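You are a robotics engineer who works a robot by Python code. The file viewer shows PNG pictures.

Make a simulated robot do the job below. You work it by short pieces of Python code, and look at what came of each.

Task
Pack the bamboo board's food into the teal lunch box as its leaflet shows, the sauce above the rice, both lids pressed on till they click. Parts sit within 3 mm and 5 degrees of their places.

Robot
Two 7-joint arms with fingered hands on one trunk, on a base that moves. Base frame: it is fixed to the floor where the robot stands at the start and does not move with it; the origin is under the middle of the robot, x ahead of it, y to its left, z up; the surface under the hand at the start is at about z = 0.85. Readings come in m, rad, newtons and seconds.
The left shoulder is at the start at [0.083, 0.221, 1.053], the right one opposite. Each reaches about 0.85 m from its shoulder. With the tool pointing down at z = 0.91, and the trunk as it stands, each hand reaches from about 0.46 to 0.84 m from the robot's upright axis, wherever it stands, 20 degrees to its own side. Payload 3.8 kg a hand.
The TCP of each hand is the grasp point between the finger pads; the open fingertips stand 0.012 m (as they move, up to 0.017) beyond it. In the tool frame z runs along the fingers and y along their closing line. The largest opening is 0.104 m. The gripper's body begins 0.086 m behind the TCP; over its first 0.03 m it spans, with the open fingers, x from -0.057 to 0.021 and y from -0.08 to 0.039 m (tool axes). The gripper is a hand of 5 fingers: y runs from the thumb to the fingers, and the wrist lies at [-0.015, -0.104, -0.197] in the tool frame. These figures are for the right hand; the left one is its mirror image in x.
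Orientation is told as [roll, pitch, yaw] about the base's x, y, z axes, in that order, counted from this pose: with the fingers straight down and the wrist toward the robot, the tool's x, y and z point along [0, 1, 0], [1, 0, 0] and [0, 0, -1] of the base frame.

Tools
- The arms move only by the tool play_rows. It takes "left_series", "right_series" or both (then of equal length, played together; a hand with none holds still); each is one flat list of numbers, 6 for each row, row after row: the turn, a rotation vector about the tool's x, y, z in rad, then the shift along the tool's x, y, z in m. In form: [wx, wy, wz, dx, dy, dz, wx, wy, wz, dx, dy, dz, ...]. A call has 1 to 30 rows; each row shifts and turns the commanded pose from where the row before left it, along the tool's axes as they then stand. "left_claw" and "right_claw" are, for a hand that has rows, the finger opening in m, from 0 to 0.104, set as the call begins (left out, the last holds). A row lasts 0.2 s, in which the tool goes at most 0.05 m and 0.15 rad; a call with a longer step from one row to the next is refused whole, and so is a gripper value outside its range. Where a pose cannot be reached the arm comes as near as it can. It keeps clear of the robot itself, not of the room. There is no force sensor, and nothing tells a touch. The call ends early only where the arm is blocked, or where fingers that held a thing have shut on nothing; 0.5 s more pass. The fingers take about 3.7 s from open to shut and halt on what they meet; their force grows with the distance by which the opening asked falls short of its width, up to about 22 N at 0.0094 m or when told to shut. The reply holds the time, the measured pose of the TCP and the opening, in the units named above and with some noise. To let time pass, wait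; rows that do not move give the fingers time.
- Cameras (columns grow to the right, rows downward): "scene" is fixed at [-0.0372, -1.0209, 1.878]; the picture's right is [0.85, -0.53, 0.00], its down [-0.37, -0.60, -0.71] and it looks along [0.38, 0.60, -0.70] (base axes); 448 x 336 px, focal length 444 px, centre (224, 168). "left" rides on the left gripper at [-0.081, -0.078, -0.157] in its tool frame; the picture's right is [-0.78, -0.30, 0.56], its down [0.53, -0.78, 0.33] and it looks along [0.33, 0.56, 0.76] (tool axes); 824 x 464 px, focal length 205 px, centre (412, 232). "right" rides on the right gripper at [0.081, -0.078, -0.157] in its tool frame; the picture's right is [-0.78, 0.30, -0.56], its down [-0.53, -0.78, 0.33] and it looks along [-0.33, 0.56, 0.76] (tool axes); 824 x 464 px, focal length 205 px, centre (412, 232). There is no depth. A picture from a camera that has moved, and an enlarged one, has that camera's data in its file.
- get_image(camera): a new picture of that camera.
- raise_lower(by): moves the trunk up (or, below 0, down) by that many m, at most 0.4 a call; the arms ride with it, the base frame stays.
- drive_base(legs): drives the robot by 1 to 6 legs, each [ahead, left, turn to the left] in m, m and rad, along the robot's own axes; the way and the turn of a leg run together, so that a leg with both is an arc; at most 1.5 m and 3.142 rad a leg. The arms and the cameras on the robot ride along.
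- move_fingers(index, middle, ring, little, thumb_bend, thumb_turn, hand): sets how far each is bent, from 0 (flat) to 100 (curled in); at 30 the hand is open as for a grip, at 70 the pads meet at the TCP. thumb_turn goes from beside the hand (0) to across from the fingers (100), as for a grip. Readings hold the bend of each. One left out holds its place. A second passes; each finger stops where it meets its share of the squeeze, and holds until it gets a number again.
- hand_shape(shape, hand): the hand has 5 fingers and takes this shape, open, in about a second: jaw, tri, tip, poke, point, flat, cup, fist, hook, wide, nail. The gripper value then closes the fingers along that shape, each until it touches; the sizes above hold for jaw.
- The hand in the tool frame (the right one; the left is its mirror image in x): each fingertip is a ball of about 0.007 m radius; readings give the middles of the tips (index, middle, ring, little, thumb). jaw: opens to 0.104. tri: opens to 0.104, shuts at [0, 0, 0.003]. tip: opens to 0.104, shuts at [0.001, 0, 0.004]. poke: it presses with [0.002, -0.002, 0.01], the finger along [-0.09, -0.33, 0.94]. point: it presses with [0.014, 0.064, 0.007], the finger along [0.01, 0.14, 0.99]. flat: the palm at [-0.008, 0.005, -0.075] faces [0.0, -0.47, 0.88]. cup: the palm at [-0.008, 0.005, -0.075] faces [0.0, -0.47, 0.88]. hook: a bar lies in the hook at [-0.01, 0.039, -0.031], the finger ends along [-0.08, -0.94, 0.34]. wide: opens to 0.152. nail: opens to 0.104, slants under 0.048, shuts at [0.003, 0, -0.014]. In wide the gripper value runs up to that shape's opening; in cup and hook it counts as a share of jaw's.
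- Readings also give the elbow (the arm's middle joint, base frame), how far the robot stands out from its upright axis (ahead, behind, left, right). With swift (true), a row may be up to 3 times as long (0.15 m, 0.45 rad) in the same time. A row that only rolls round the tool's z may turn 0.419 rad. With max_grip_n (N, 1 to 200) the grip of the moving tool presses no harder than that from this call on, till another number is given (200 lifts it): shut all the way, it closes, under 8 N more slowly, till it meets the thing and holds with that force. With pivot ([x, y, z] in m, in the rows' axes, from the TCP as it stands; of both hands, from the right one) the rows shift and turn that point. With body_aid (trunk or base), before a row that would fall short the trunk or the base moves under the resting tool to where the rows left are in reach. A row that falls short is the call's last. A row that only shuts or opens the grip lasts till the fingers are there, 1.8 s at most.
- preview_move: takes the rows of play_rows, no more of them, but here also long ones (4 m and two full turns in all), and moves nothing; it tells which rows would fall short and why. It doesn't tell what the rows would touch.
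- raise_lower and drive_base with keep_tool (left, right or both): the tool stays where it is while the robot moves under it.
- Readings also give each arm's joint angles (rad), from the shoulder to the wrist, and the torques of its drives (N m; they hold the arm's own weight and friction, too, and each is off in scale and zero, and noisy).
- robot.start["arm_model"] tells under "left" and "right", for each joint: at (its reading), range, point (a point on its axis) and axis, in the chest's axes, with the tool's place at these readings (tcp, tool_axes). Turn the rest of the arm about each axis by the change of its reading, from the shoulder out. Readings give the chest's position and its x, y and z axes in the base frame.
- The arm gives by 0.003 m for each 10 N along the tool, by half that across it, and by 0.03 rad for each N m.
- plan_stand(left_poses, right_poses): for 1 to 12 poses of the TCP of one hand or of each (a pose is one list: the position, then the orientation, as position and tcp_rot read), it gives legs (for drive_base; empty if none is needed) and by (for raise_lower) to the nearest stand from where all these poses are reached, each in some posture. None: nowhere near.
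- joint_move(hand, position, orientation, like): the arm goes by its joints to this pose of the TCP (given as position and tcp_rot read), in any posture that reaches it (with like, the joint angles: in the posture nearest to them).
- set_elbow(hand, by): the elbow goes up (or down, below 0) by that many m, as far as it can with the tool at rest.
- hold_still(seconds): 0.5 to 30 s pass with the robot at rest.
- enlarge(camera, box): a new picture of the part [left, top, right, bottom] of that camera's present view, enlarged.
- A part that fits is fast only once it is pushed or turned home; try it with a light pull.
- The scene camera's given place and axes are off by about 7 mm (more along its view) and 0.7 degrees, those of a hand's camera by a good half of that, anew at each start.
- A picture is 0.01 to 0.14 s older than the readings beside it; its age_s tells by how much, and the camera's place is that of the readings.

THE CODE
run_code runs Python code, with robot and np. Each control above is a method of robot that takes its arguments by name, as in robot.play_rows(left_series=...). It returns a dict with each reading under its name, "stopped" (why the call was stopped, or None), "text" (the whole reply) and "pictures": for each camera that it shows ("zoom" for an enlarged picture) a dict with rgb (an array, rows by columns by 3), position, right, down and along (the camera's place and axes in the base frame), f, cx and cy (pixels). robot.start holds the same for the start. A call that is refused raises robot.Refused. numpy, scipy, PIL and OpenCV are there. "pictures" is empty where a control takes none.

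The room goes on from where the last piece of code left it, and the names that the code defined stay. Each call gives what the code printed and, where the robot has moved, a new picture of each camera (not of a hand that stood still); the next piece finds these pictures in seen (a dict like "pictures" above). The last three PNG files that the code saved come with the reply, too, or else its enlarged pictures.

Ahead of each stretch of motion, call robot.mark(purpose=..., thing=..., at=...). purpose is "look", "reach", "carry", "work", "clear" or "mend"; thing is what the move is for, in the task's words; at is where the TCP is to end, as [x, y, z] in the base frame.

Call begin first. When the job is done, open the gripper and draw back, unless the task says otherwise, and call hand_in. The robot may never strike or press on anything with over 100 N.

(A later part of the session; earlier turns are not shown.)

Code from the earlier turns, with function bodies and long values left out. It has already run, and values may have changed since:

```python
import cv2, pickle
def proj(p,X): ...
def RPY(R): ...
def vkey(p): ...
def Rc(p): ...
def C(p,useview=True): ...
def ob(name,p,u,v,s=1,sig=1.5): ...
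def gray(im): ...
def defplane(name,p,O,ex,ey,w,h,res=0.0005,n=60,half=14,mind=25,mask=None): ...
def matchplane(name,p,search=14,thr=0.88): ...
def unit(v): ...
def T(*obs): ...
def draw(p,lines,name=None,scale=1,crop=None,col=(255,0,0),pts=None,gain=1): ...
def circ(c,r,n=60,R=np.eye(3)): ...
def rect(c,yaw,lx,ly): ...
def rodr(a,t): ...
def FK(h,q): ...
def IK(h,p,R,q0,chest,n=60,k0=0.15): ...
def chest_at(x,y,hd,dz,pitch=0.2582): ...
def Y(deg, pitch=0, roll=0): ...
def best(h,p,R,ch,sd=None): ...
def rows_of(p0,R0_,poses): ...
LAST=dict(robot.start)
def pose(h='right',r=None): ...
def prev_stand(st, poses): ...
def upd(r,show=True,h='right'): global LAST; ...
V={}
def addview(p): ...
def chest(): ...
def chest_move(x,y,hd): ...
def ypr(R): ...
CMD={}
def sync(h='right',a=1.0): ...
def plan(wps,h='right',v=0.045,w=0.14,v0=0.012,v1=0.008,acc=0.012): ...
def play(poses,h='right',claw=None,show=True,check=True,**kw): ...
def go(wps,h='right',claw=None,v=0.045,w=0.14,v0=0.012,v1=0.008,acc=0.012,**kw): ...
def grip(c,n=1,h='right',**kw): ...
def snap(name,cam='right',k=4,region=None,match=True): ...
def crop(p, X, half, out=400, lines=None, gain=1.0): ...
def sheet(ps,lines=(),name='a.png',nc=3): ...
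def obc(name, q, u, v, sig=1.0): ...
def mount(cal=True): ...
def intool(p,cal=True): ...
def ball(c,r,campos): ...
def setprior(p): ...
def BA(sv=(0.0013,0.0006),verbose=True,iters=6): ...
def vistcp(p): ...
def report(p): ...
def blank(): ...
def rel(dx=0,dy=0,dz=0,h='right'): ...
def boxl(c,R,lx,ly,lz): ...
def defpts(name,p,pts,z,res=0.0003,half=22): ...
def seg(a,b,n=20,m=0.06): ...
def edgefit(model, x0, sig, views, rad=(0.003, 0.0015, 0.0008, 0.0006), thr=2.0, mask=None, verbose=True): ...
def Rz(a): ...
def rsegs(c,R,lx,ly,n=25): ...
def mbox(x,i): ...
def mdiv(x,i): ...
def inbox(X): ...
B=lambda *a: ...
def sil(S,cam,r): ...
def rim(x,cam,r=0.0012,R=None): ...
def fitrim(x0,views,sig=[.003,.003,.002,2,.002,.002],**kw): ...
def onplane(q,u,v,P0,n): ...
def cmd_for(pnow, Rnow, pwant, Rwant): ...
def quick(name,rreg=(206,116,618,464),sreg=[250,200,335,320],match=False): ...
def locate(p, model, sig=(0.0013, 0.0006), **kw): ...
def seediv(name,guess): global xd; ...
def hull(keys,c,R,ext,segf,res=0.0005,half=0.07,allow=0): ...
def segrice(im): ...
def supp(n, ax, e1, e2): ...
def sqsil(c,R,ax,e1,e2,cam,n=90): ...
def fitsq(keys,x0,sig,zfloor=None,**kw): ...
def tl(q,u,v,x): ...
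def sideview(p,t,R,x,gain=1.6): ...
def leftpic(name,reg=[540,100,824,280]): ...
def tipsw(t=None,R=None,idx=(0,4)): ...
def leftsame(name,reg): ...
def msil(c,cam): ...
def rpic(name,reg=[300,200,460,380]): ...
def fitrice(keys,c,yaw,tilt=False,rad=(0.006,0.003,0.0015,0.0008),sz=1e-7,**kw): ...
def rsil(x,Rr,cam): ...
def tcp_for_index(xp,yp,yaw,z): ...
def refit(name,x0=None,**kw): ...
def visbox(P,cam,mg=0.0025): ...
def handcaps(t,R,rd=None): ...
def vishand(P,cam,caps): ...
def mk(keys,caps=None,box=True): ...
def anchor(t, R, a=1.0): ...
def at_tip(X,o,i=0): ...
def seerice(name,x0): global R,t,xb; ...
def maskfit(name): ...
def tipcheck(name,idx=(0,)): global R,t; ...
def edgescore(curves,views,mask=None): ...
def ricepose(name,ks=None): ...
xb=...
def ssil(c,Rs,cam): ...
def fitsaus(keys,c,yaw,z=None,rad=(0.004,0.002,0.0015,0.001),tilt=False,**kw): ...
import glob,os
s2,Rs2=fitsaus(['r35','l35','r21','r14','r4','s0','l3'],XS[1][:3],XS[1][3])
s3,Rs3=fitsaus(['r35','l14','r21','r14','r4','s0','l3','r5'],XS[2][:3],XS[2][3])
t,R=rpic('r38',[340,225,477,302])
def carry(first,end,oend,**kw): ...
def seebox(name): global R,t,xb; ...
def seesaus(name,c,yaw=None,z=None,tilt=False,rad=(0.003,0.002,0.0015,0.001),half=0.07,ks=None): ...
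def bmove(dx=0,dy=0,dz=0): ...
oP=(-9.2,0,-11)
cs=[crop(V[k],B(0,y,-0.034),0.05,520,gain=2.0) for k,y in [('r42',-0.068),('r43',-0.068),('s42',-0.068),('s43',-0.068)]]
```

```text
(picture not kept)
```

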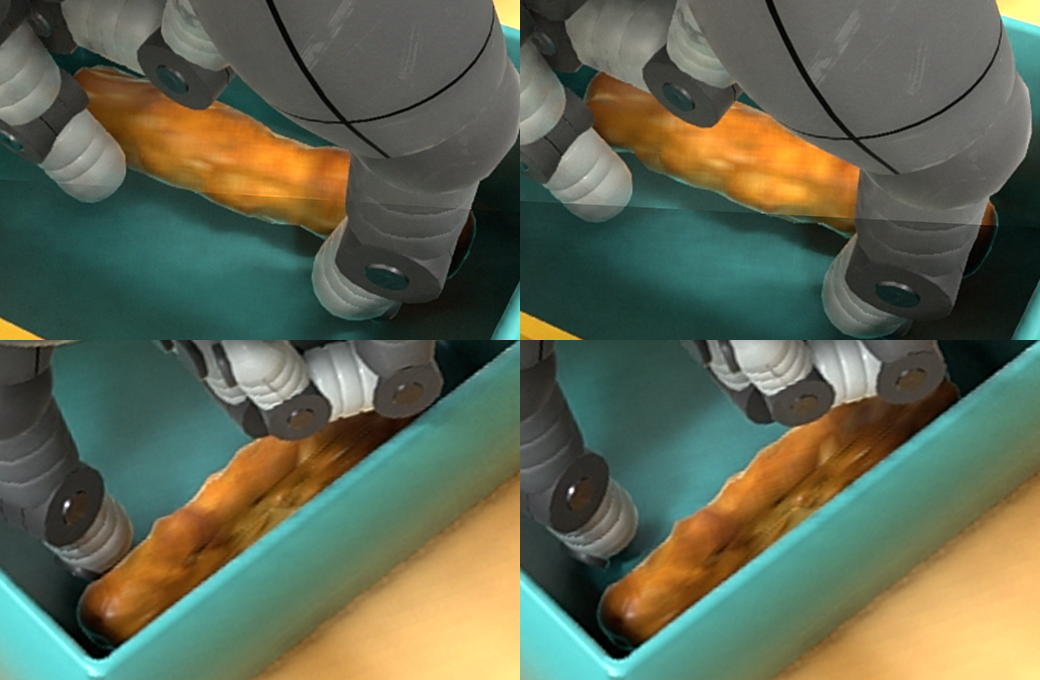

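```python
anchor(t,R); oP=(-8.5,0,-15)
go([(B(-0.0005,-0.05,-0.0285),oP),(B(-0.001,-0.0585,-0.0285),oP)],v=0.003,v0=0.003,v1=0.001,acc=0.001,w=0.04)
seebox('44'); x,Rs=seesaus('44',B(0.001,-0.076,-0.035),xb[3]-2,z=0.8607)
cs=[crop(V[k],B(0,y,-0.034),0.05,520,gain=2.0) for k,y in [('r42',-0.068),('r44',-0.077),('s42',-0.068),('s44',-0.077)]]
sheet([c['rgb'][90:430] for c in cs],nc=2)
```

```text
t 126.7 stopped: None | pos [0.4357, -0.6262, 0.8673] rpy [-15.   -0.3  -8.6] w 0.0419
   q [0.937, 2.026, -2.267, 1.19, 0.902, 0.482, 0.873] tau [-4.61, 7.74, 1.23, -3.89, 0.4, 0.24, 0.0] elbow [0.2734, -0.3464, 1.2942] base [0.1683, 0.1386, 0.346] chest [0.1537, 0.1326, 1.2422]
   rows 6 meas-cmd mm [-0.2 -0.4  0.1] deg [-0.09 -0.29 -0.01]
[ 0.4461 -0.5682  0.8957 -9.1421]
seen tcp [ 0.4356 -0.6251  0.8668] [ -8.61  -0.29 -14.98] | minus cmd [-0.3  0.7 -0.4] [-0.11 -0.29  0.02]
tips [array([ 26.6, -58.4, -33.1]), array([-30.3, -58.6, -31.6])]
fit n [14, 17] of [90, 90] median mm 0.21
sausage [  0.5 -76.4 -35. ] yaw -2.9 tilt 0.0
at 127 s; pictures: scene, right, z.png, a.png
```

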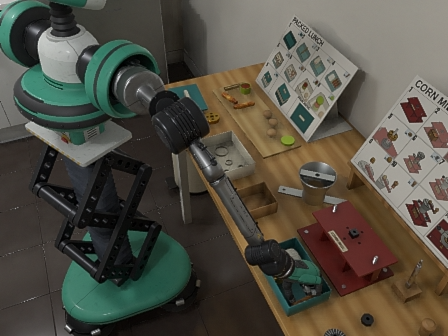

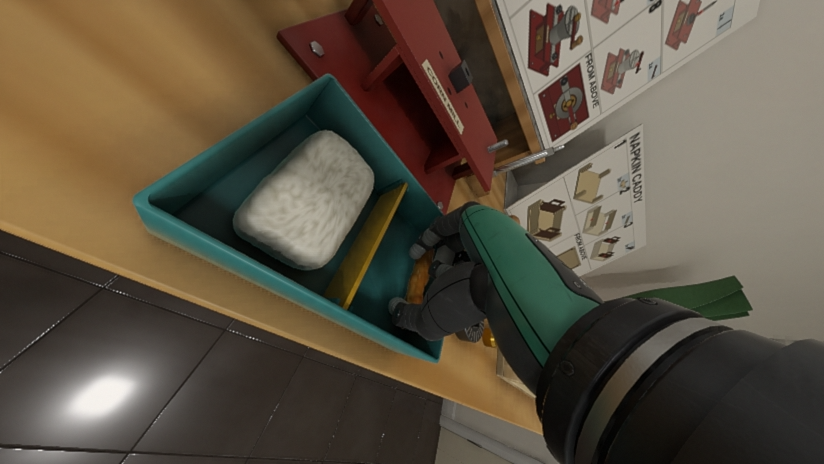

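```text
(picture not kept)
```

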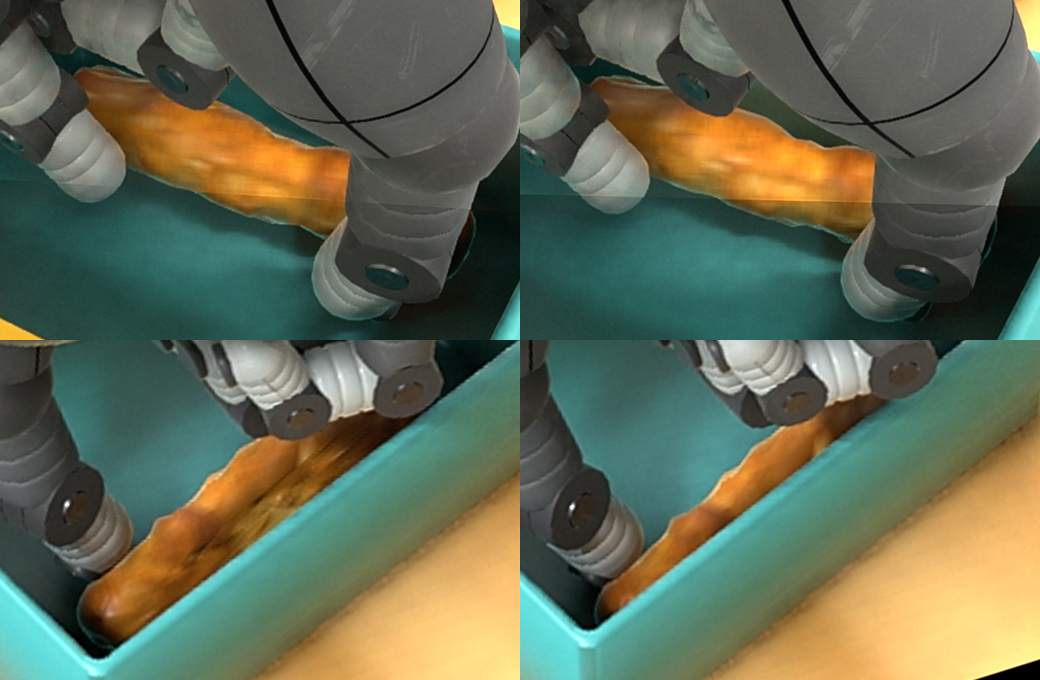

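```python
def section(keys,c,xs,Rs=None,plot=False):
    # tangent lines of the orange outline, in the plane across the sausage
    Rs=Rz(xb[3]) if Rs is None else Rs; out={}
    for x_ in xs:
        L=[]
        for k in keys:
            pc=C(V[k]); P0=np.array(c)+Rs@[x_,0,0]; v=Rs.T@(pc['position']-P0); n=unit([0,v[2],-v[1]]); s=np.arange(-0.016,0.016,0.0001)
            uv=(proj(pc,P0+s[:,None]*(Rs@n))-0.5).astype(np.float32); col=cv2.remap(V[k]['rgb'],uv[None,:,0],uv[None,:,1],cv2.INTER_LINEAR)[0].astype(float)+2
            m=col[:,0]/col[:,2]>1.25; teal=col[:,1]/col[:,0]>1.25; i=np.where(m)[0]
            if len(i)==0: continue
            if teal[min(i[-1]+12,len(s)-1)]: L.append((k,round(np.degrees(np.arctan2(n[2],n[1]))),round(s[i[-1]]*1000+0.3,1)))
            if teal[max(i[0]-12,0)]: L.append((k,round(np.degrees(np.arctan2(-n[2],-n[1]))),round(-s[i[0]]*1000+0.3,1)))
        print(round(x_*1000),[(a,b,float(c_)) for a,b,c_ in L])
xs=np.arange(-0.03,0.031,0.01)
print('rolled, about (-68,-34)'); section(['r43','s43'],B(0.001,-0.068,-0.034),xs)
print('upright, about (-43.4,-34)'); section(['r41','s41'],B(0.001,-0.0434,-0.034),xs)
print('S3 on board'); section(['r5','r14','l3','s0','l0','r21'],np.r_[s3[:2],0.869],xs,Rz(s3[3]+180))
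print('S2 on board'); section(['r4','r7','l3','s0','r0','r21'],np.r_[s2[:2],0.869],xs,Rz(s2[3]+180))
```

```text
rolled, about (-68,-34)
-30 [('s43', -156, 4.5)]
-20 [('s43', 24, 10.1), ('s43', -156, 4.5)]
-10 [('r43', -43, 6.9), ('s43', 24, 9.6), ('s43', -156, 4.5)]
0 [('r43', -43, 8.9), ('s43', 24, 10.8), ('s43', -156, 4.5)]
10 [('r43', -43, 8.4), ('r43', 137, 10.0), ('s43', 24, 11.3), ('s43', -156, 4.5)]
20 [('r43', -43, 8.7), ('s43', -156, 4.6)]
30 [('s43', -156, 4.3)]
upright, about (-43.4,-34)
-30 [('r41', -39, 9.1), ('s41', 25, 9.1), ('s41', -155, 10.0)]
-20 [('s41', 25, 10.6), ('s41', -155, 9.8)]
-10 [('r41', -39, 9.3), ('r41', 141, 9.8), ('s41', 25, 9.7), ('s41', -155, 9.5)]
0 [('r41', -39, 10.3), ('r41', 141, 9.4), ('s41', 25, 11.0), ('s41', -155, 10.4)]
10 [('r41', 141, 11.7), ('s41', 25, 10.9), ('s41', -155, 10.9)]
20 [('r41', -39, 9.2), ('r41', 141, 11.3), ('s41', 25, 10.6), ('s41', -155, 9.3)]
30 [('r41', -39, 7.9), ('r41', 141, 10.7), ('s41', 25, 8.6), ('s41', -155, 8.9)]
S3 on board
-30 []
-20 []
-10 []
0 []
10 []
20 []
30 []
S2 on board
-30 []
-20 []
-10 []
0 []
10 []
20 []
30 []
at 127 s; pictures: none, as the robot has not moved
```

```python
anchor(t,R); oP=(-9.2,-0.8,-15)
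def mid_at(X,o):
    f=np.array(LAST['right_fingertips']); return (np.array(X)-Y(*o)@((f[0]+f[4])/2),o)
print([ (inbox(mid_at(B(0,0,0),oP)[0]+Y(*oP)@np.array(LAST['right_fingertips'][i]))*1000).round(1) for i in (0,4)])
go([mid_at(B(0.0005,-0.0575,-0.025),oP),mid_at(B(0.001,-0.064,-0.014),oP),mid_at(B(0.001,-0.075,-0.0125),oP),mid_at(B(0.001,-0.0765,-0.0178),oP)],v=0.006,v0=0.003,v1=0.001,acc=0.0015)
seebox('45')
def roll_sheet(items,name='a.png'):
    cs=[crop(V[c+k],B(0,y,-0.034),0.05,480,gain=2.0) for c in 'rs' for k,y in items]; sheet([c['rgb'][80:400] for c in cs],nc=len(items),name=name)
roll_sheet([('44',-0.0763),('45',-0.0763)])
```

```text
[array([28.5, -0.2, -0.5]), array([-28.5,   0.2,   0.5])]
t 128.8 stopped: None | pos [0.4342, -0.6446, 0.8834] rpy [-15.2  -0.7  -9.1] w 0.0424
   q [0.895, 2.002, -2.269, 1.11, 0.89, 0.545, 0.948] tau [-4.61, 7.41, 0.49, -3.67, 0.26, 0.0, 0.02] elbow [0.2758, -0.3477, 1.294] base [0.1682, 0.1386, 0.346] chest [0.1542, 0.1342, 1.2415]
   rows 9 meas-cmd mm [-1.4 -1.3  2. ] deg [ 0.15  0.06 -0.18]
[ 0.4462 -0.5683  0.8957 -9.1875]
seen tcp [ 0.4349 -0.6433  0.884 ] [ -9.1   -0.78 -15.21] | minus cmd [-0.7  0.1  2.7] [ 0.1   0.02 -0.21]
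tips [array([ 28.8, -76.6, -15.6]), array([-28.1, -76.3, -14.7])]
at 129 s; pictures: scene, right, z.png, a.png
```

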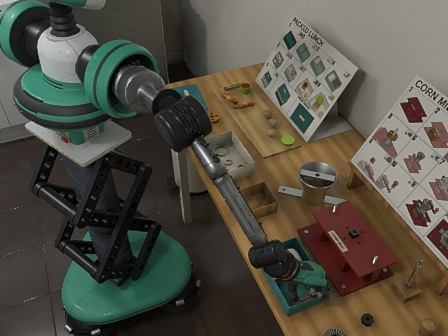

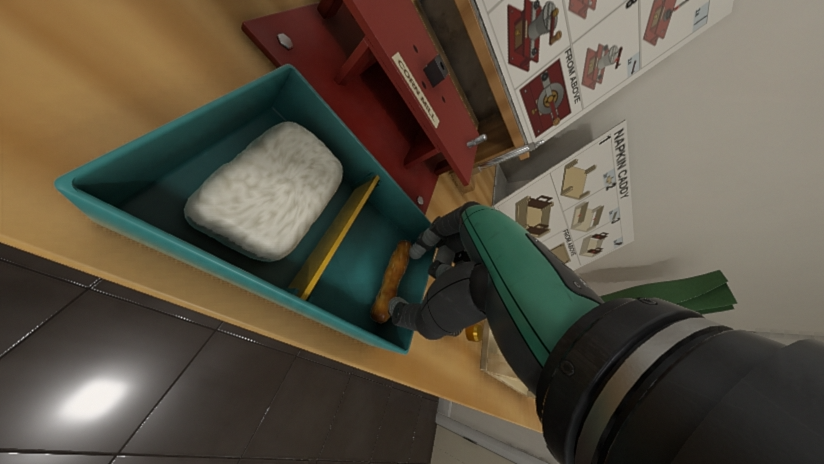

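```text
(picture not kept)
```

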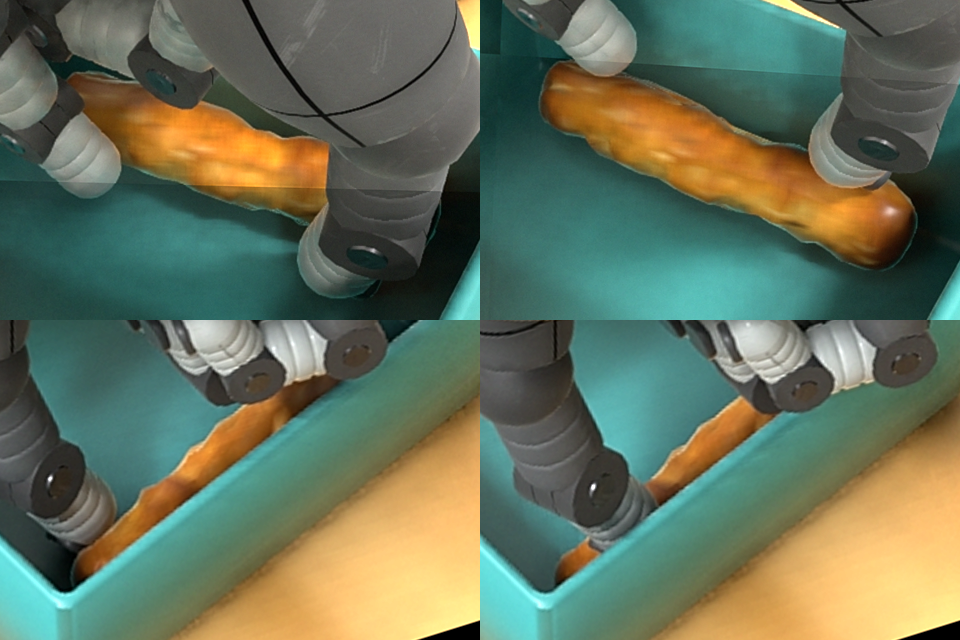

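```python
go([(bmove(0,0.011,0.0003),None)],v=0.002)
seebox('46'); roll_sheet([('41',-0.0434),('45',-0.0763),('46',-0.071)],'b.png')
x,Rs=seesaus('46',B(0.001,-0.071,-0.034),xb[3]-1,z=0.8618); os.remove('a.png')
section(['r46','s46'],B(0.001,-0.071,-0.034),xs)
```

```text
t 130.4 stopped: None | pos [0.4364, -0.6342, 0.8834] rpy [-15.   -1.   -9.2] w 0.0413
   q [0.888, 2.035, -2.229, 1.176, 0.89, 0.504, 0.92] tau [-3.7, 8.03, 0.78, -3.26, 0.3, 0.09, -0.06] elbow [0.2732, -0.3489, 1.298] base [0.1682, 0.1386, 0.346] chest [0.1542, 0.1337, 1.2415]
   rows 6 meas-cmd mm [-0.9 -1.7  1.7] deg [ 0.03 -0.17  0.05]
[ 0.4462 -0.5683  0.8957 -9.2258]
seen tcp [ 0.4374 -0.6329  0.8831] [ -9.27  -1.08 -14.91] | minus cmd [ 0.1 -0.4  1.5] [-0.07 -0.28  0.09]
tips [array([ 29.7, -66. , -16.4]), array([-27.8, -64.3, -15.8])]
fit n [63, 13] of [90, 90] median mm 0.31
sausage [  0.7 -71.2 -33.9] yaw 2.0 tilt 0.0
-30 [('r46', -40, 6.7), ('s46', -156, 1.9)]
-20 [('r46', -40, 7.7), ('s46', -156, 1.9)]
-10 [('r46', -40, 7.6), ('r46', 140, 10.4), ('s46', 24, 9.5), ('s46', -156, 2.0)]
0 [('r46', -40, 10.1), ('r46', 140, 9.6), ('s46', 24, 11.0), ('s46', -156, 2.0)]
10 [('r46', -40, 9.3), ('r46', 140, 11.5), ('s46', 24, 11.3), ('s46', -156, 1.9)]
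20 [('r46', -40, 10.4), ('r46', 140, 10.4), ('s46', -156, 1.9)]
30 [('r46', -40, 8.4), ('s46', -156, 1.8)]
at 130 s; pictures: scene, right, z.png, b.png
```

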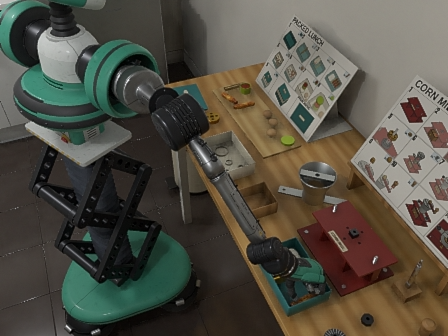

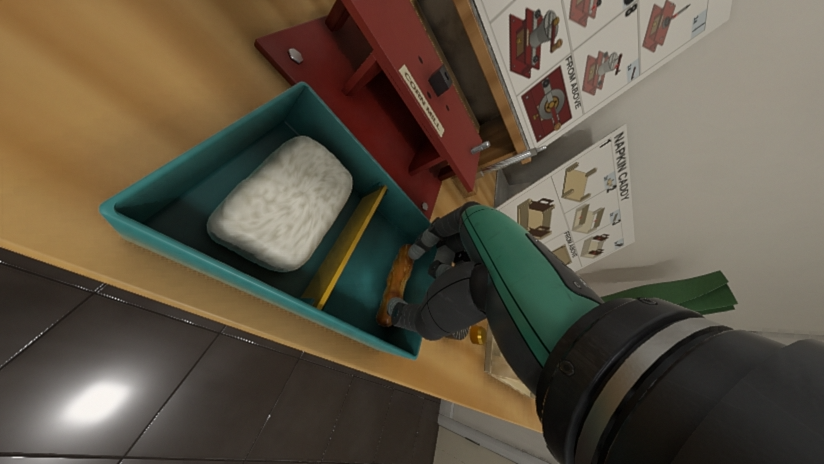

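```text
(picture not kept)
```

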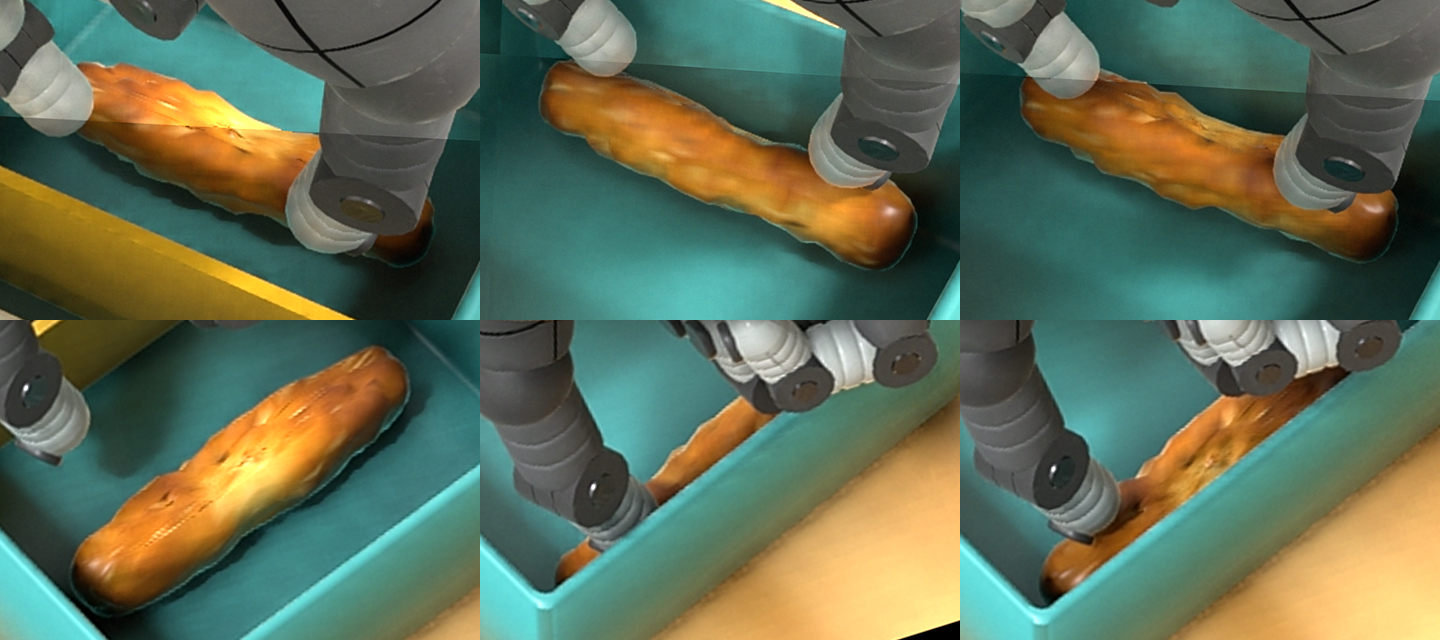

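```python
robot.mark(purpose='clear',thing='sausage',at=list(B(0.02,-0.04,0.05)))
go([(bmove(0,0,0.012),None),(B(0.01,-0.055,0.03),(-9.2,0,-8)),(B(0.03,-0.02,0.06),(-9.2,0,0))],v=0.025,v0=0.002,acc=0.005)
seebox('47'); roll_sheet([('41',-0.0434),('47',-0.071)],'b.png')
x,Rs=seesaus('47',B(0.001,-0.071,-0.034),xb[3]+1,z=0.8618)
section(['r47','s47'],B(0.001,-0.071,-0.034),xs)
```

```text
t 132.5 stopped: None | pos [0.4724, -0.5946, 0.9556] rpy [-0.2 -0.1 -9.2] w 0.0426
   q [0.513, 2.1, -1.939, 1.196, 0.724, 0.77, 1.37] tau [-3.08, 12.09, 0.82, -4.59, 0.52, 0.25, 0.04] elbow [0.2976, -0.335, 1.3426] base [0.1683, 0.1386, 0.346] chest [0.155, 0.1321, 1.2422]
   rows 8 meas-cmd mm [-0.2 -1.7 -0.1] deg [ 0.03 -0.06 -0.23]
[ 0.4463 -0.5683  0.8957 -9.2142]
seen tcp [ 0.4738 -0.5938  0.9547] [-9.35  0.29 -0.4 ] | minus cmd [ 1.2 -0.9 -1. ] [-0.15  0.29 -0.4 ]
tips [array([ 58.8, -21.3,  54.3]), array([  3. , -20.1,  55.8])]
fit n [44, 35] of [90, 90] median mm 0.29
sausage [  0.3 -68.9 -33.9] yaw 4.2 tilt 0.0
-30 [('r47', -28, 8.2), ('r47', 152, 10.5), ('s47', 24, 9.2), ('s47', -156, 1.9)]
-20 [('r47', -28, 10.1), ('r47', 152, 10.4), ('s47', 24, 11.4), ('s47', -156, 1.9)]
-10 [('r47', -28, 10.2), ('r47', 152, 9.5), ('s47', 24, 11.0), ('s47', -156, 1.9)]
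0 [('r47', -28, 11.4), ('r47', 152, 7.9), ('s47', 24, 12.6), ('s47', -156, 1.9)]
10 [('r47', -28, 12.3), ('s47', 24, 12.9), ('s47', -156, 1.9)]
20 [('s47', 24, 12.9), ('s47', -156, 1.8)]
30 [('s47', 24, 11.2), ('s47', -156, 1.7)]
at 133 s; pictures: scene, right, z.png, b.png, a.png
```

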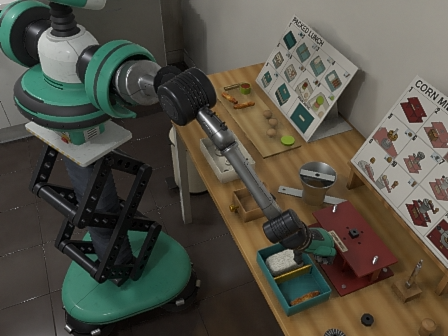

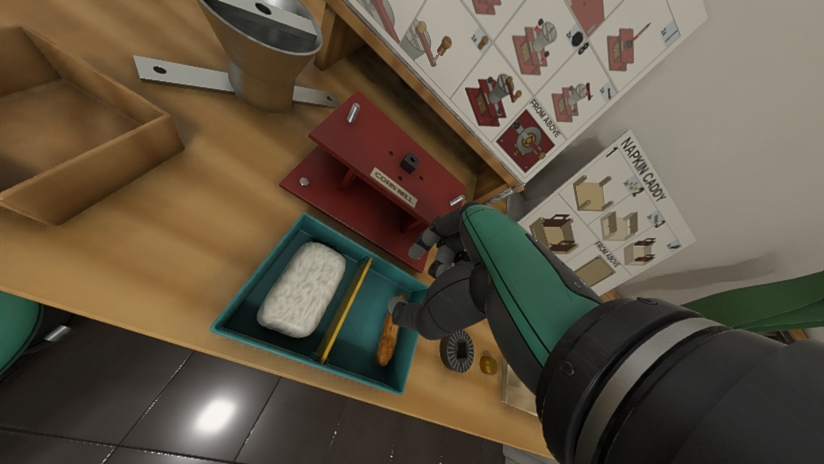

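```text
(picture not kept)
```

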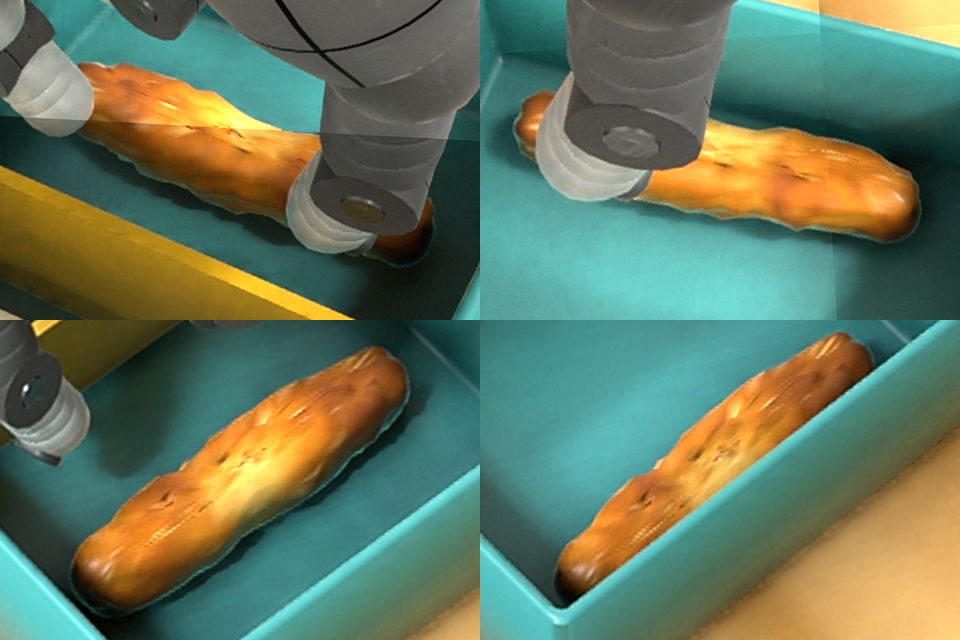

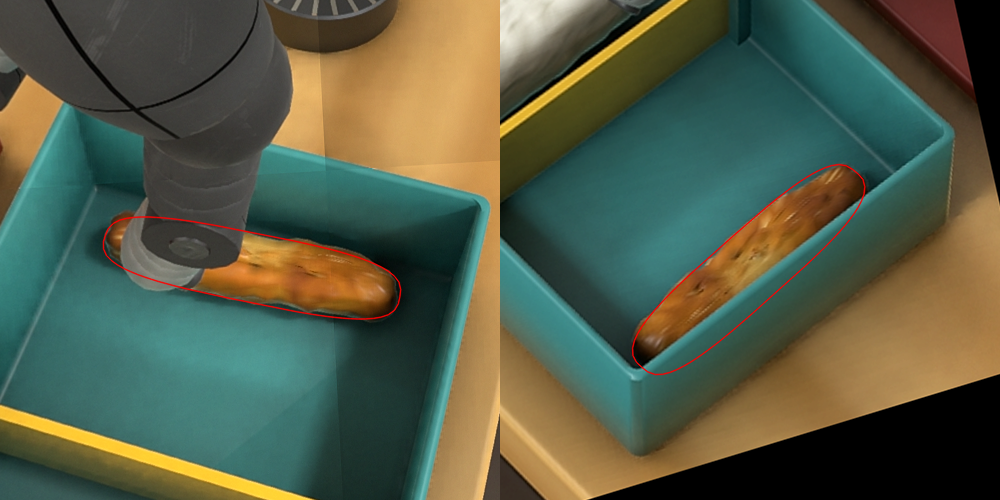

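```python
anchor(t,R,0.5)
robot.mark(purpose='reach',thing='sausage',at=[s2[0],s2[1],0.8725])
go([([0.58,-0.4,1.0],0),([0.67,-0.2,1.0],20),([0.74,0.05,0.975],65),([s2[0],s2[1],0.905],s2[3]+90)],claw=0.027,v=0.045,w=0.12,v1=0.005,acc=0.006)
def boardlook(name,lreg=[580,130,770,250]):
    global t,R
    snap('r'+name,region=(0,116,824,464)); leftsame('l'+name,lreg); BA(verbose=False); t,R=report(V['r'+name])
boardlook('48')
s2,Rs2=fitsaus(['r48','l48'],s2[:3],s2[3]); print(s2)
tp=tipsw(t,R); print([(Rs2.T@(a-s2[:3])*1000).round(1) for a in tp])
cs=[crop(V[k],s2[:3]+[0,0,0.015],0.06,450,gain=1.3) for k in ['r48','l48']]
sheet([draw(q,[[ssil(s2,Rs2,q['position']),ssil(s3,Rs3,q['position'])],[circ([a[0],a[1],0.869],0.007) for a in tp]]) for q in cs])
```

```text
t 137.9 stopped: None | pos [0.7523, 0.1168, 0.9044] rpy [-0.2  0.2 77. ] w 0.0278
   q [-1.084, 2.512, 0.421, 1.468, -0.009, 0.433, 1.71] tau [21.28, 1.0, 4.35, -2.65, 0.37, -0.1, -0.06] elbow [0.5395, -0.1328, 1.3141] base [0.1682, 0.1386, 0.346] chest [0.155, 0.1323, 1.2422]
   rows 24 meas-cmd mm [-0.9 -0.1 -0.6] deg [ 0.11  0.17 -0.17]
r48 {'L': 24, 'G': 4, 'C': 0, 'M': 0, 'D': 0, 'B': 0}
seen tcp [0.7528 0.1169 0.9041] [76.97  0.21 -0.28] | minus cmd [-0.4 -0.1 -0.9] [ 0.07  0.21 -0.28]
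fit n [75, 70] of [90, 90] median mm 0.28
[  0.7528   0.1168   0.8693 -13.1395   0.    ]
[array([-0.7, 21. , 31. ]), array([  0.2, -21.1,  31.4])]
at 138 s; pictures: scene, right, a.png
```

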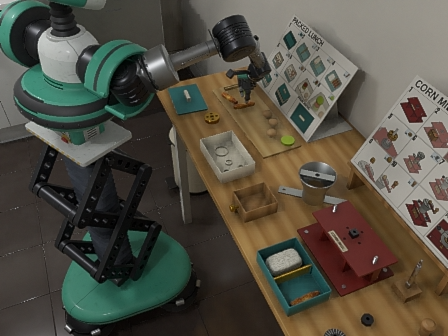

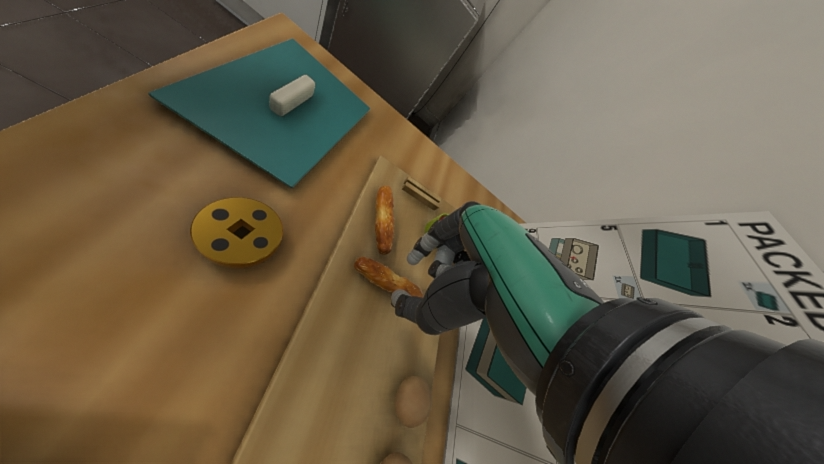

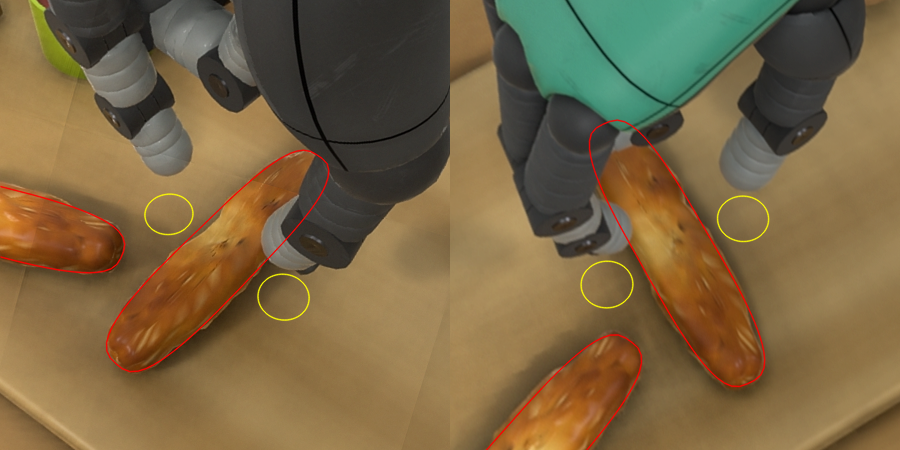

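```python
anchor(t,R,0.7)
go([([s2[0],s2[1],0.8725],None)],v=0.01,v1=0.003,acc=0.004)
grip(0.0,n=6,max_grip_n=5)
robot.mark(purpose='carry',thing='sausage',at=list(B(0,-0.035,-0.02)))
go([(rel(0,0,0.03),None)],v=0.01,v0=0.003,acc=0.004); print(LAST['right_fingertips'])
t,R=rpic('r49',[340,225,477,302])
ims=[V[k]['rgb'][:460,100:620].copy() for k in ['r38','r49']]
for im in ims: im[::50]=[255,0,0]; im[:,::50]=[255,0,0]
sheet(ims)
ps=plan([([0.73,0.02,0.98],55),([0.665,-0.2,1.0],-15),([0.56,-0.41,0.995],-65),(B(0,-0.035,0.03),-99.2)],v=0.04,w=0.13,v0=0.01,v1=0.005,acc=0.007); print(len(ps))
print(robot.preview_move(right_series=rows_of(*CMD['right'],ps[:30]))['text'])
```

```text
t 139.1 stopped: None | pos [0.7525, 0.1165, 0.872] rpy [-0.2  0.2 76.9] w 0.0278
   q [-1.152, 2.56, 0.387, 1.419, 0.183, 0.415, 1.536] tau [21.42, 0.61, 3.62, -2.78, 0.28, -0.01, 0.04] elbow [0.5469, -0.1173, 1.3009] base [0.1682, 0.1386, 0.346] chest [0.1559, 0.1329, 1.2388]
   rows 4 meas-cmd mm [-0.3 -0.3 -0.5] deg [-0.01  0.17 -0.17]
t 141.0 stopped: None | pos [0.7526, 0.1165, 0.8721] rpy [-0.2  0.2 76.9] w 0.0172
   q [-1.152, 2.56, 0.387, 1.419, 0.182, 0.415, 1.538] tau [21.24, 1.13, 3.82, -2.88, 0.36, 0.09, -0.01] elbow [0.5469, -0.1173, 1.3009] base [0.1682, 0.1386, 0.346] chest [0.156, 0.1327, 1.2391]
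   rows 6 meas-cmd mm [-0.2 -0.3 -0.4] deg [-0.01  0.17 -0.17]
   bend [64.0, 99.0, 100.0, 100.0, 63.0, 100.0] tips [[0.0013, 0.0152, 0.0044], [-0.0081, -0.0036, -0.0561], [-0.0245, -0.0065, -0.0629], [-0.0361, -0.007, -0.0678], [-0.0002, -0.0157, 0.0026]]
t 142.3 stopped: None | pos [0.7537, 0.1173, 0.9025] rpy [-0.5  0.1 76.9] w 0.0172
   q [-1.066, 2.548, 0.374, 1.468, 0.11, 0.431, 1.627] tau [21.18, 1.55, 3.82, -3.13, 0.43, 0.11, 0.05] elbow [0.5428, -0.1242, 1.3229] base [0.1682, 0.1385, 0.346] chest [0.1541, 0.1321, 1.2418]
   rows 4 meas-cmd mm [ 0.9  0.5 -0. ] deg [-0.01  0.11 -0.46]
[[0.0013, 0.0152, 0.0044], [-0.0079, -0.0033, -0.0568], [-0.0243, -0.0057, -0.0638], [-0.0369, -0.0058, -0.0684], [-0.0002, -0.0157, 0.0026]]
seen tcp [0.7538 0.1169 0.9027] [76.9   0.14 -0.42] | minus cmd [0.9 0.1 0.2] [ 0.    0.14 -0.42]
30
every row is in reach
right fingertips at the last pose, as now bent (base frame): [[0.439, -0.618, 0.922], [0.433, -0.599, 0.983], [0.417, -0.593, 0.99], [0.405, -0.591, 0.995], [0.443, -0.588, 0.924]]
at 142 s; pictures: scene, right, a.png
```

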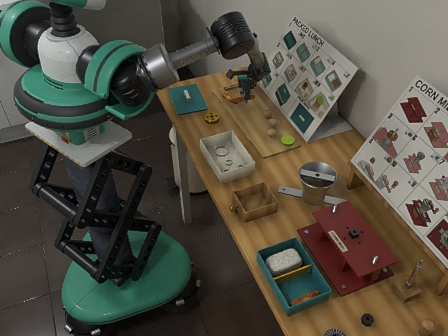

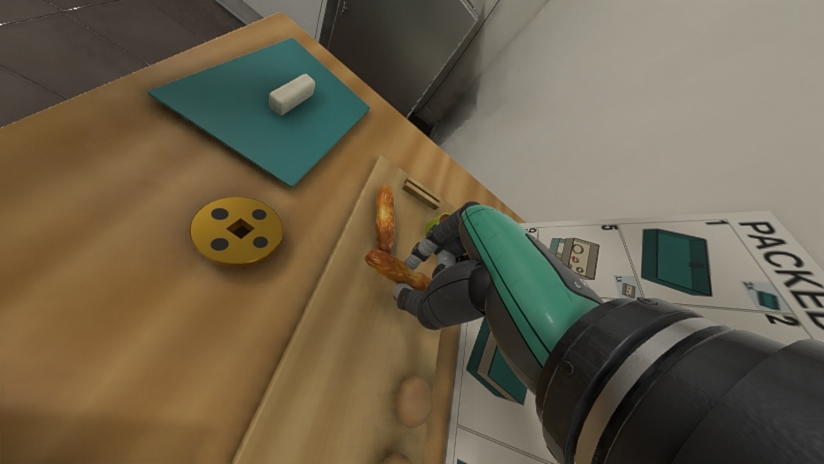

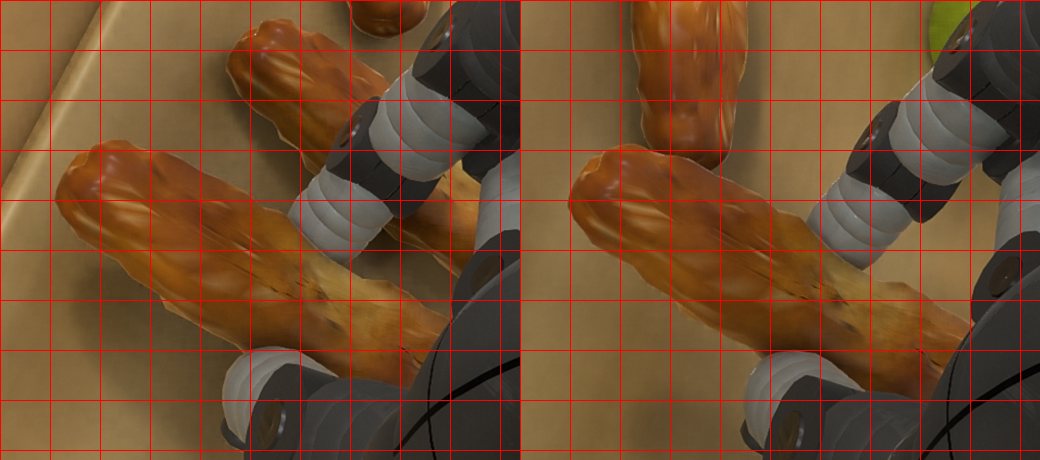

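```python
ps=plan([([0.73,0.02,0.98],55),([0.665,-0.2,1.0],-15),([0.56,-0.41,0.995],-65),(B(0,-0.036,0.028),-99.2)],v=0.04,w=0.13,v0=0.01,v1=0.005,acc=0.007)
play(ps)
print(LAST['right_fingertips'],LAST['right_bend'])
seebox('50'); x,Rs=seesaus('50',t+R@[0,0.0005,0.004],tilt=True)
```

```text
t 148.7 stopped: None | pos [0.4381, -0.6034, 0.9247] rpy [  0.2   0.1 -99.3] w 0.0169
   q [0.407, 2.157, -1.648, 1.555, 1.44, -0.51, 1.922] tau [-1.03, 11.65, 1.65, -3.96, -0.21, -0.2, -0.05] elbow [0.308, -0.3234, 1.3688] base [0.1682, 0.1386, 0.346] chest [0.1542, 0.1317, 1.2411]
   rows 30 meas-cmd mm [-2.4  0.4  1. ] deg [-0.09  0.06  0.17]
[[0.0011, 0.014, 0.0039], [-0.0079, -0.0033, -0.0568], [-0.0255, -0.0056, -0.0637], [-0.0369, -0.0058, -0.0684], [0.0012, -0.0164, 0.003]] [64.0, 100.0, 100.0, 100.0, 63.0, 100.0]
[ 0.4463 -0.5682  0.8957 -9.208 ]
seen tcp [ 0.4402 -0.6034  0.9242] [-99.25   0.11   0.18] | minus cmd [-0.3  0.5  0.5] [-0.05  0.11  0.18]
tips [array([  0.7, -49.7,  24.6]), array([  0.8, -19.3,  25.5])]
fit n [44, 16] of [90, 90] median mm 0.17
sausage [ -0.3 -35.8  24.5] yaw 0.1 tilt -2.3
at 149 s; pictures: scene, right, z.png, a.png
```

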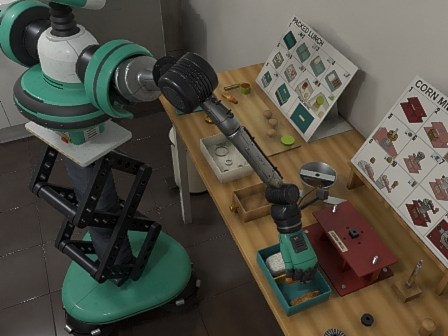

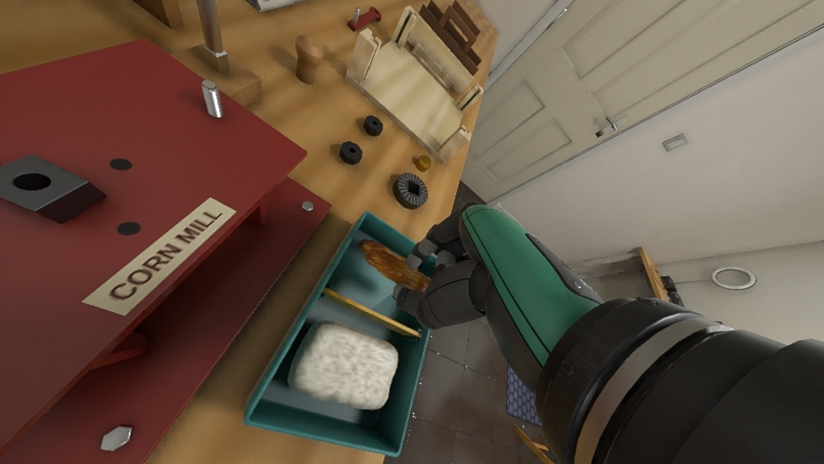

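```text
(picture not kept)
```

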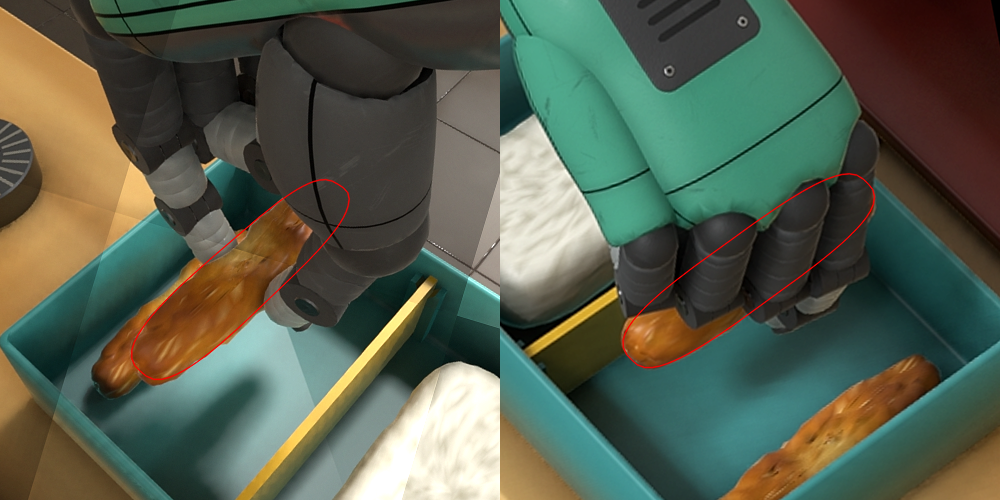

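```python
e=inbox(t)
go([(bmove(0,-0.0008,-0.02),None),(bmove(0,-0.0008,-0.0185-e[2]),None)],v=0.012,v1=0.002,acc=0.003)
robot.mark(purpose='clear',thing='sausage',at=list(B(0,-0.04,0.025)))
grip(0.0215,n=3)
seebox('51'); x,Rs=seesaus('51',B(0,-0.037,-0.034),z=0.8618,rad=(0.005,0.003,0.002,0.001))
```

```text
t 150.1 stopped: None | pos [0.4397, -0.6052, 0.8772] rpy [  0.1   0.1 -99.3] w 0.0169
   q [0.398, 2.026, -1.689, 1.477, 1.346, -0.469, 2.051] tau [-0.97, 12.39, 0.79, -3.84, -0.3, -0.23, 0.05] elbow [0.3248, -0.3342, 1.3314] base [0.1682, 0.1386, 0.346] chest [0.1544, 0.1317, 1.2411]
   rows 6 meas-cmd mm [-0.7 -0.6  0.5] deg [-0.09  0.06  0.06]
t 151.6 stopped: None | pos [0.4397, -0.6053, 0.8777] rpy [  0.2  -0.1 -99.3] w 0.0224
   q [0.398, 2.026, -1.689, 1.478, 1.346, -0.469, 2.051] tau [-0.7, 12.25, 0.76, -3.7, -0.22, -0.23, 0.0] elbow [0.3248, -0.3342, 1.3314] base [0.1682, 0.1386, 0.346] chest [0.1544, 0.1317, 1.2411]
   rows 3 meas-cmd mm [-0.7 -0.7  1. ] deg [-0.09 -0.06  0.17]
   bend [61.0, 95.0, 97.0, 97.0, 61.0, 100.0] tips [[-0.0001, 0.0163, 0.004], [-0.0084, -0.0057, -0.051], [-0.0254, -0.0069, -0.0582], [-0.0369, -0.0072, -0.0631], [0.0009, -0.0193, 0.0028]]
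[ 0.4463 -0.5683  0.8957 -9.1744]
seen tcp [ 0.4411 -0.6033  0.8796] [-99.26   0.01   0.18] | minus cmd [0.7 1.3 2.9] [-0.06  0.01  0.18]
tips [array([  0.3, -51.7, -20.1]), array([  1.4, -16.1, -18.9])]
fit n [55, 17] of [90, 90] median mm 0.42
sausage [  0.1 -36.4 -33.9] yaw 1.2 tilt 0.0
at 152 s; pictures: scene, right, z.png, a.png
```

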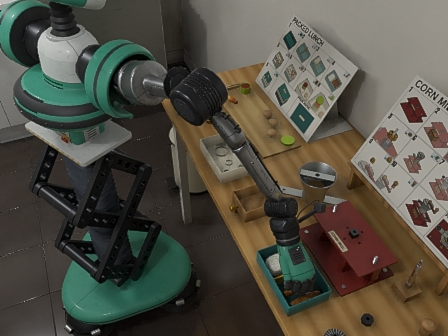

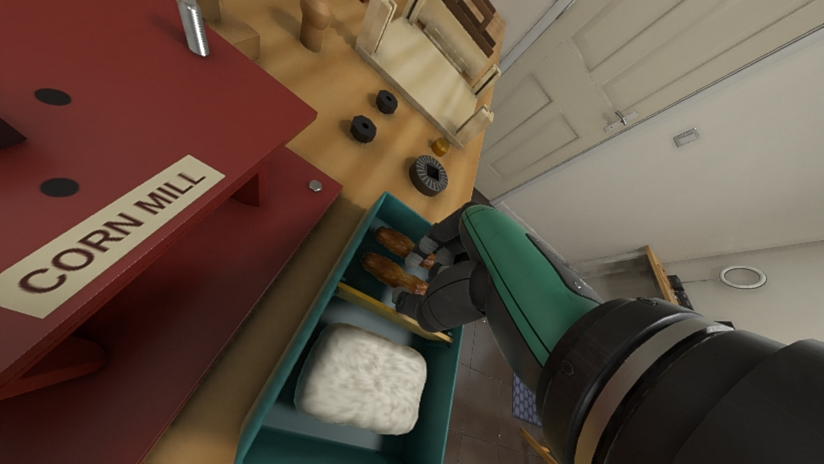

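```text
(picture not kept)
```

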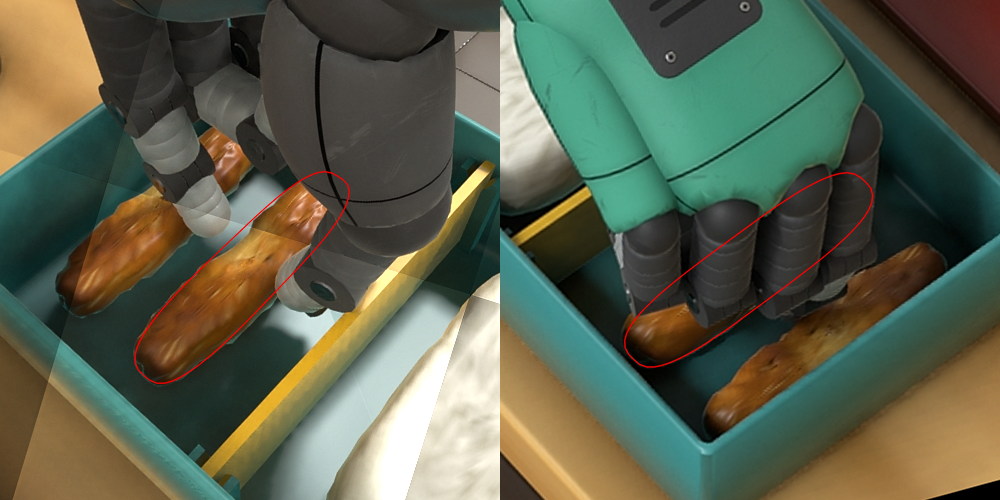

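```python
anchor(t,R,0.6)
robot.mark(purpose='work',thing='sausage',at=list(B(0,-0.036,-0.029)))
oP=(-9.2,-0.8,-13)
go([(bmove(0,0,0.022),None),(B(0,-0.038,0.024),-94),(B(0,-0.045,0.03),(-50,0,-6)),(B(0.001,-0.052,0.02),(-11,0,-13)),(B(0.001,-0.052,-0.006),oP)],claw=0.042,max_grip_n=200,v=0.025,w=0.14,v0=0.005,v1=0.004,acc=0.006)
print(LAST['right_fingertips'],LAST['right_bend'])
seebox('52'); x,Rs=seesaus('52',B(0,-0.069,-0.034),xb[3]+3,z=0.8618); x,Rs=seesaus('52',B(0,-0.0364,-0.034),z=0.8618)
```

```text
t 155.5 stopped: None | pos [0.438, -0.6198, 0.8874] rpy [-13.2  -0.9  -9.2] w 0.0421
   q [0.96, 2.103, -2.19, 1.232, 0.689, 0.463, 1.042] tau [-5.45, 7.76, 2.52, -3.68, 0.38, 0.22, 0.04] elbow [0.2514, -0.3469, 1.3055] base [0.1683, 0.1386, 0.346] chest [0.1544, 0.1316, 1.2411]
   rows 17 meas-cmd mm [-1.  -0.  -2.3] deg [-0.02 -0.12 -0.18]
[[-0.0005, 0.028, 0.0041], [-0.0089, -0.0044, -0.0468], [-0.025, -0.0073, -0.0555], [-0.0357, -0.0077, -0.0625], [0.0, -0.0283, 0.0031]] [53.0, 93.0, 95.0, 96.0, 54.0, 100.0]
[ 0.4465 -0.5672  0.8957 -9.1284]
seen tcp [ 0.4389 -0.6205  0.8879] [ -9.2   -0.89 -13.17] | minus cmd [-0.1 -0.7 -1.8] [-0.   -0.09 -0.17]
tips [array([ 29.1, -55.3, -11.3]), array([-27.2, -54.5, -11.3])]
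fit n [57, 39] of [90, 90] median mm 0.31
sausage [  0.2 -69.5 -33.9] yaw 1.6 tilt 0.0
fit n [86, 30] of [90, 90] median mm 0.37
sausage [  1.1 -37.2 -33.9] yaw -0.4 tilt 0.0
at 156 s; pictures: scene, right, z.png, a.png
```

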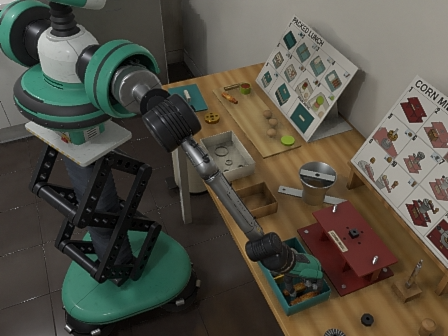

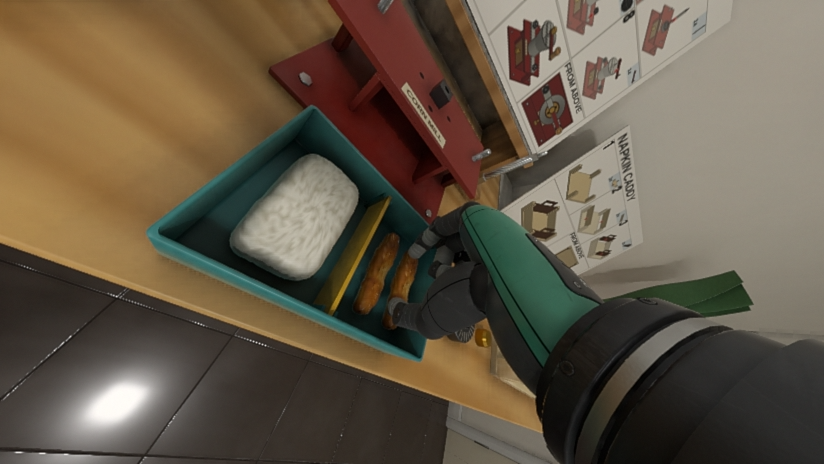

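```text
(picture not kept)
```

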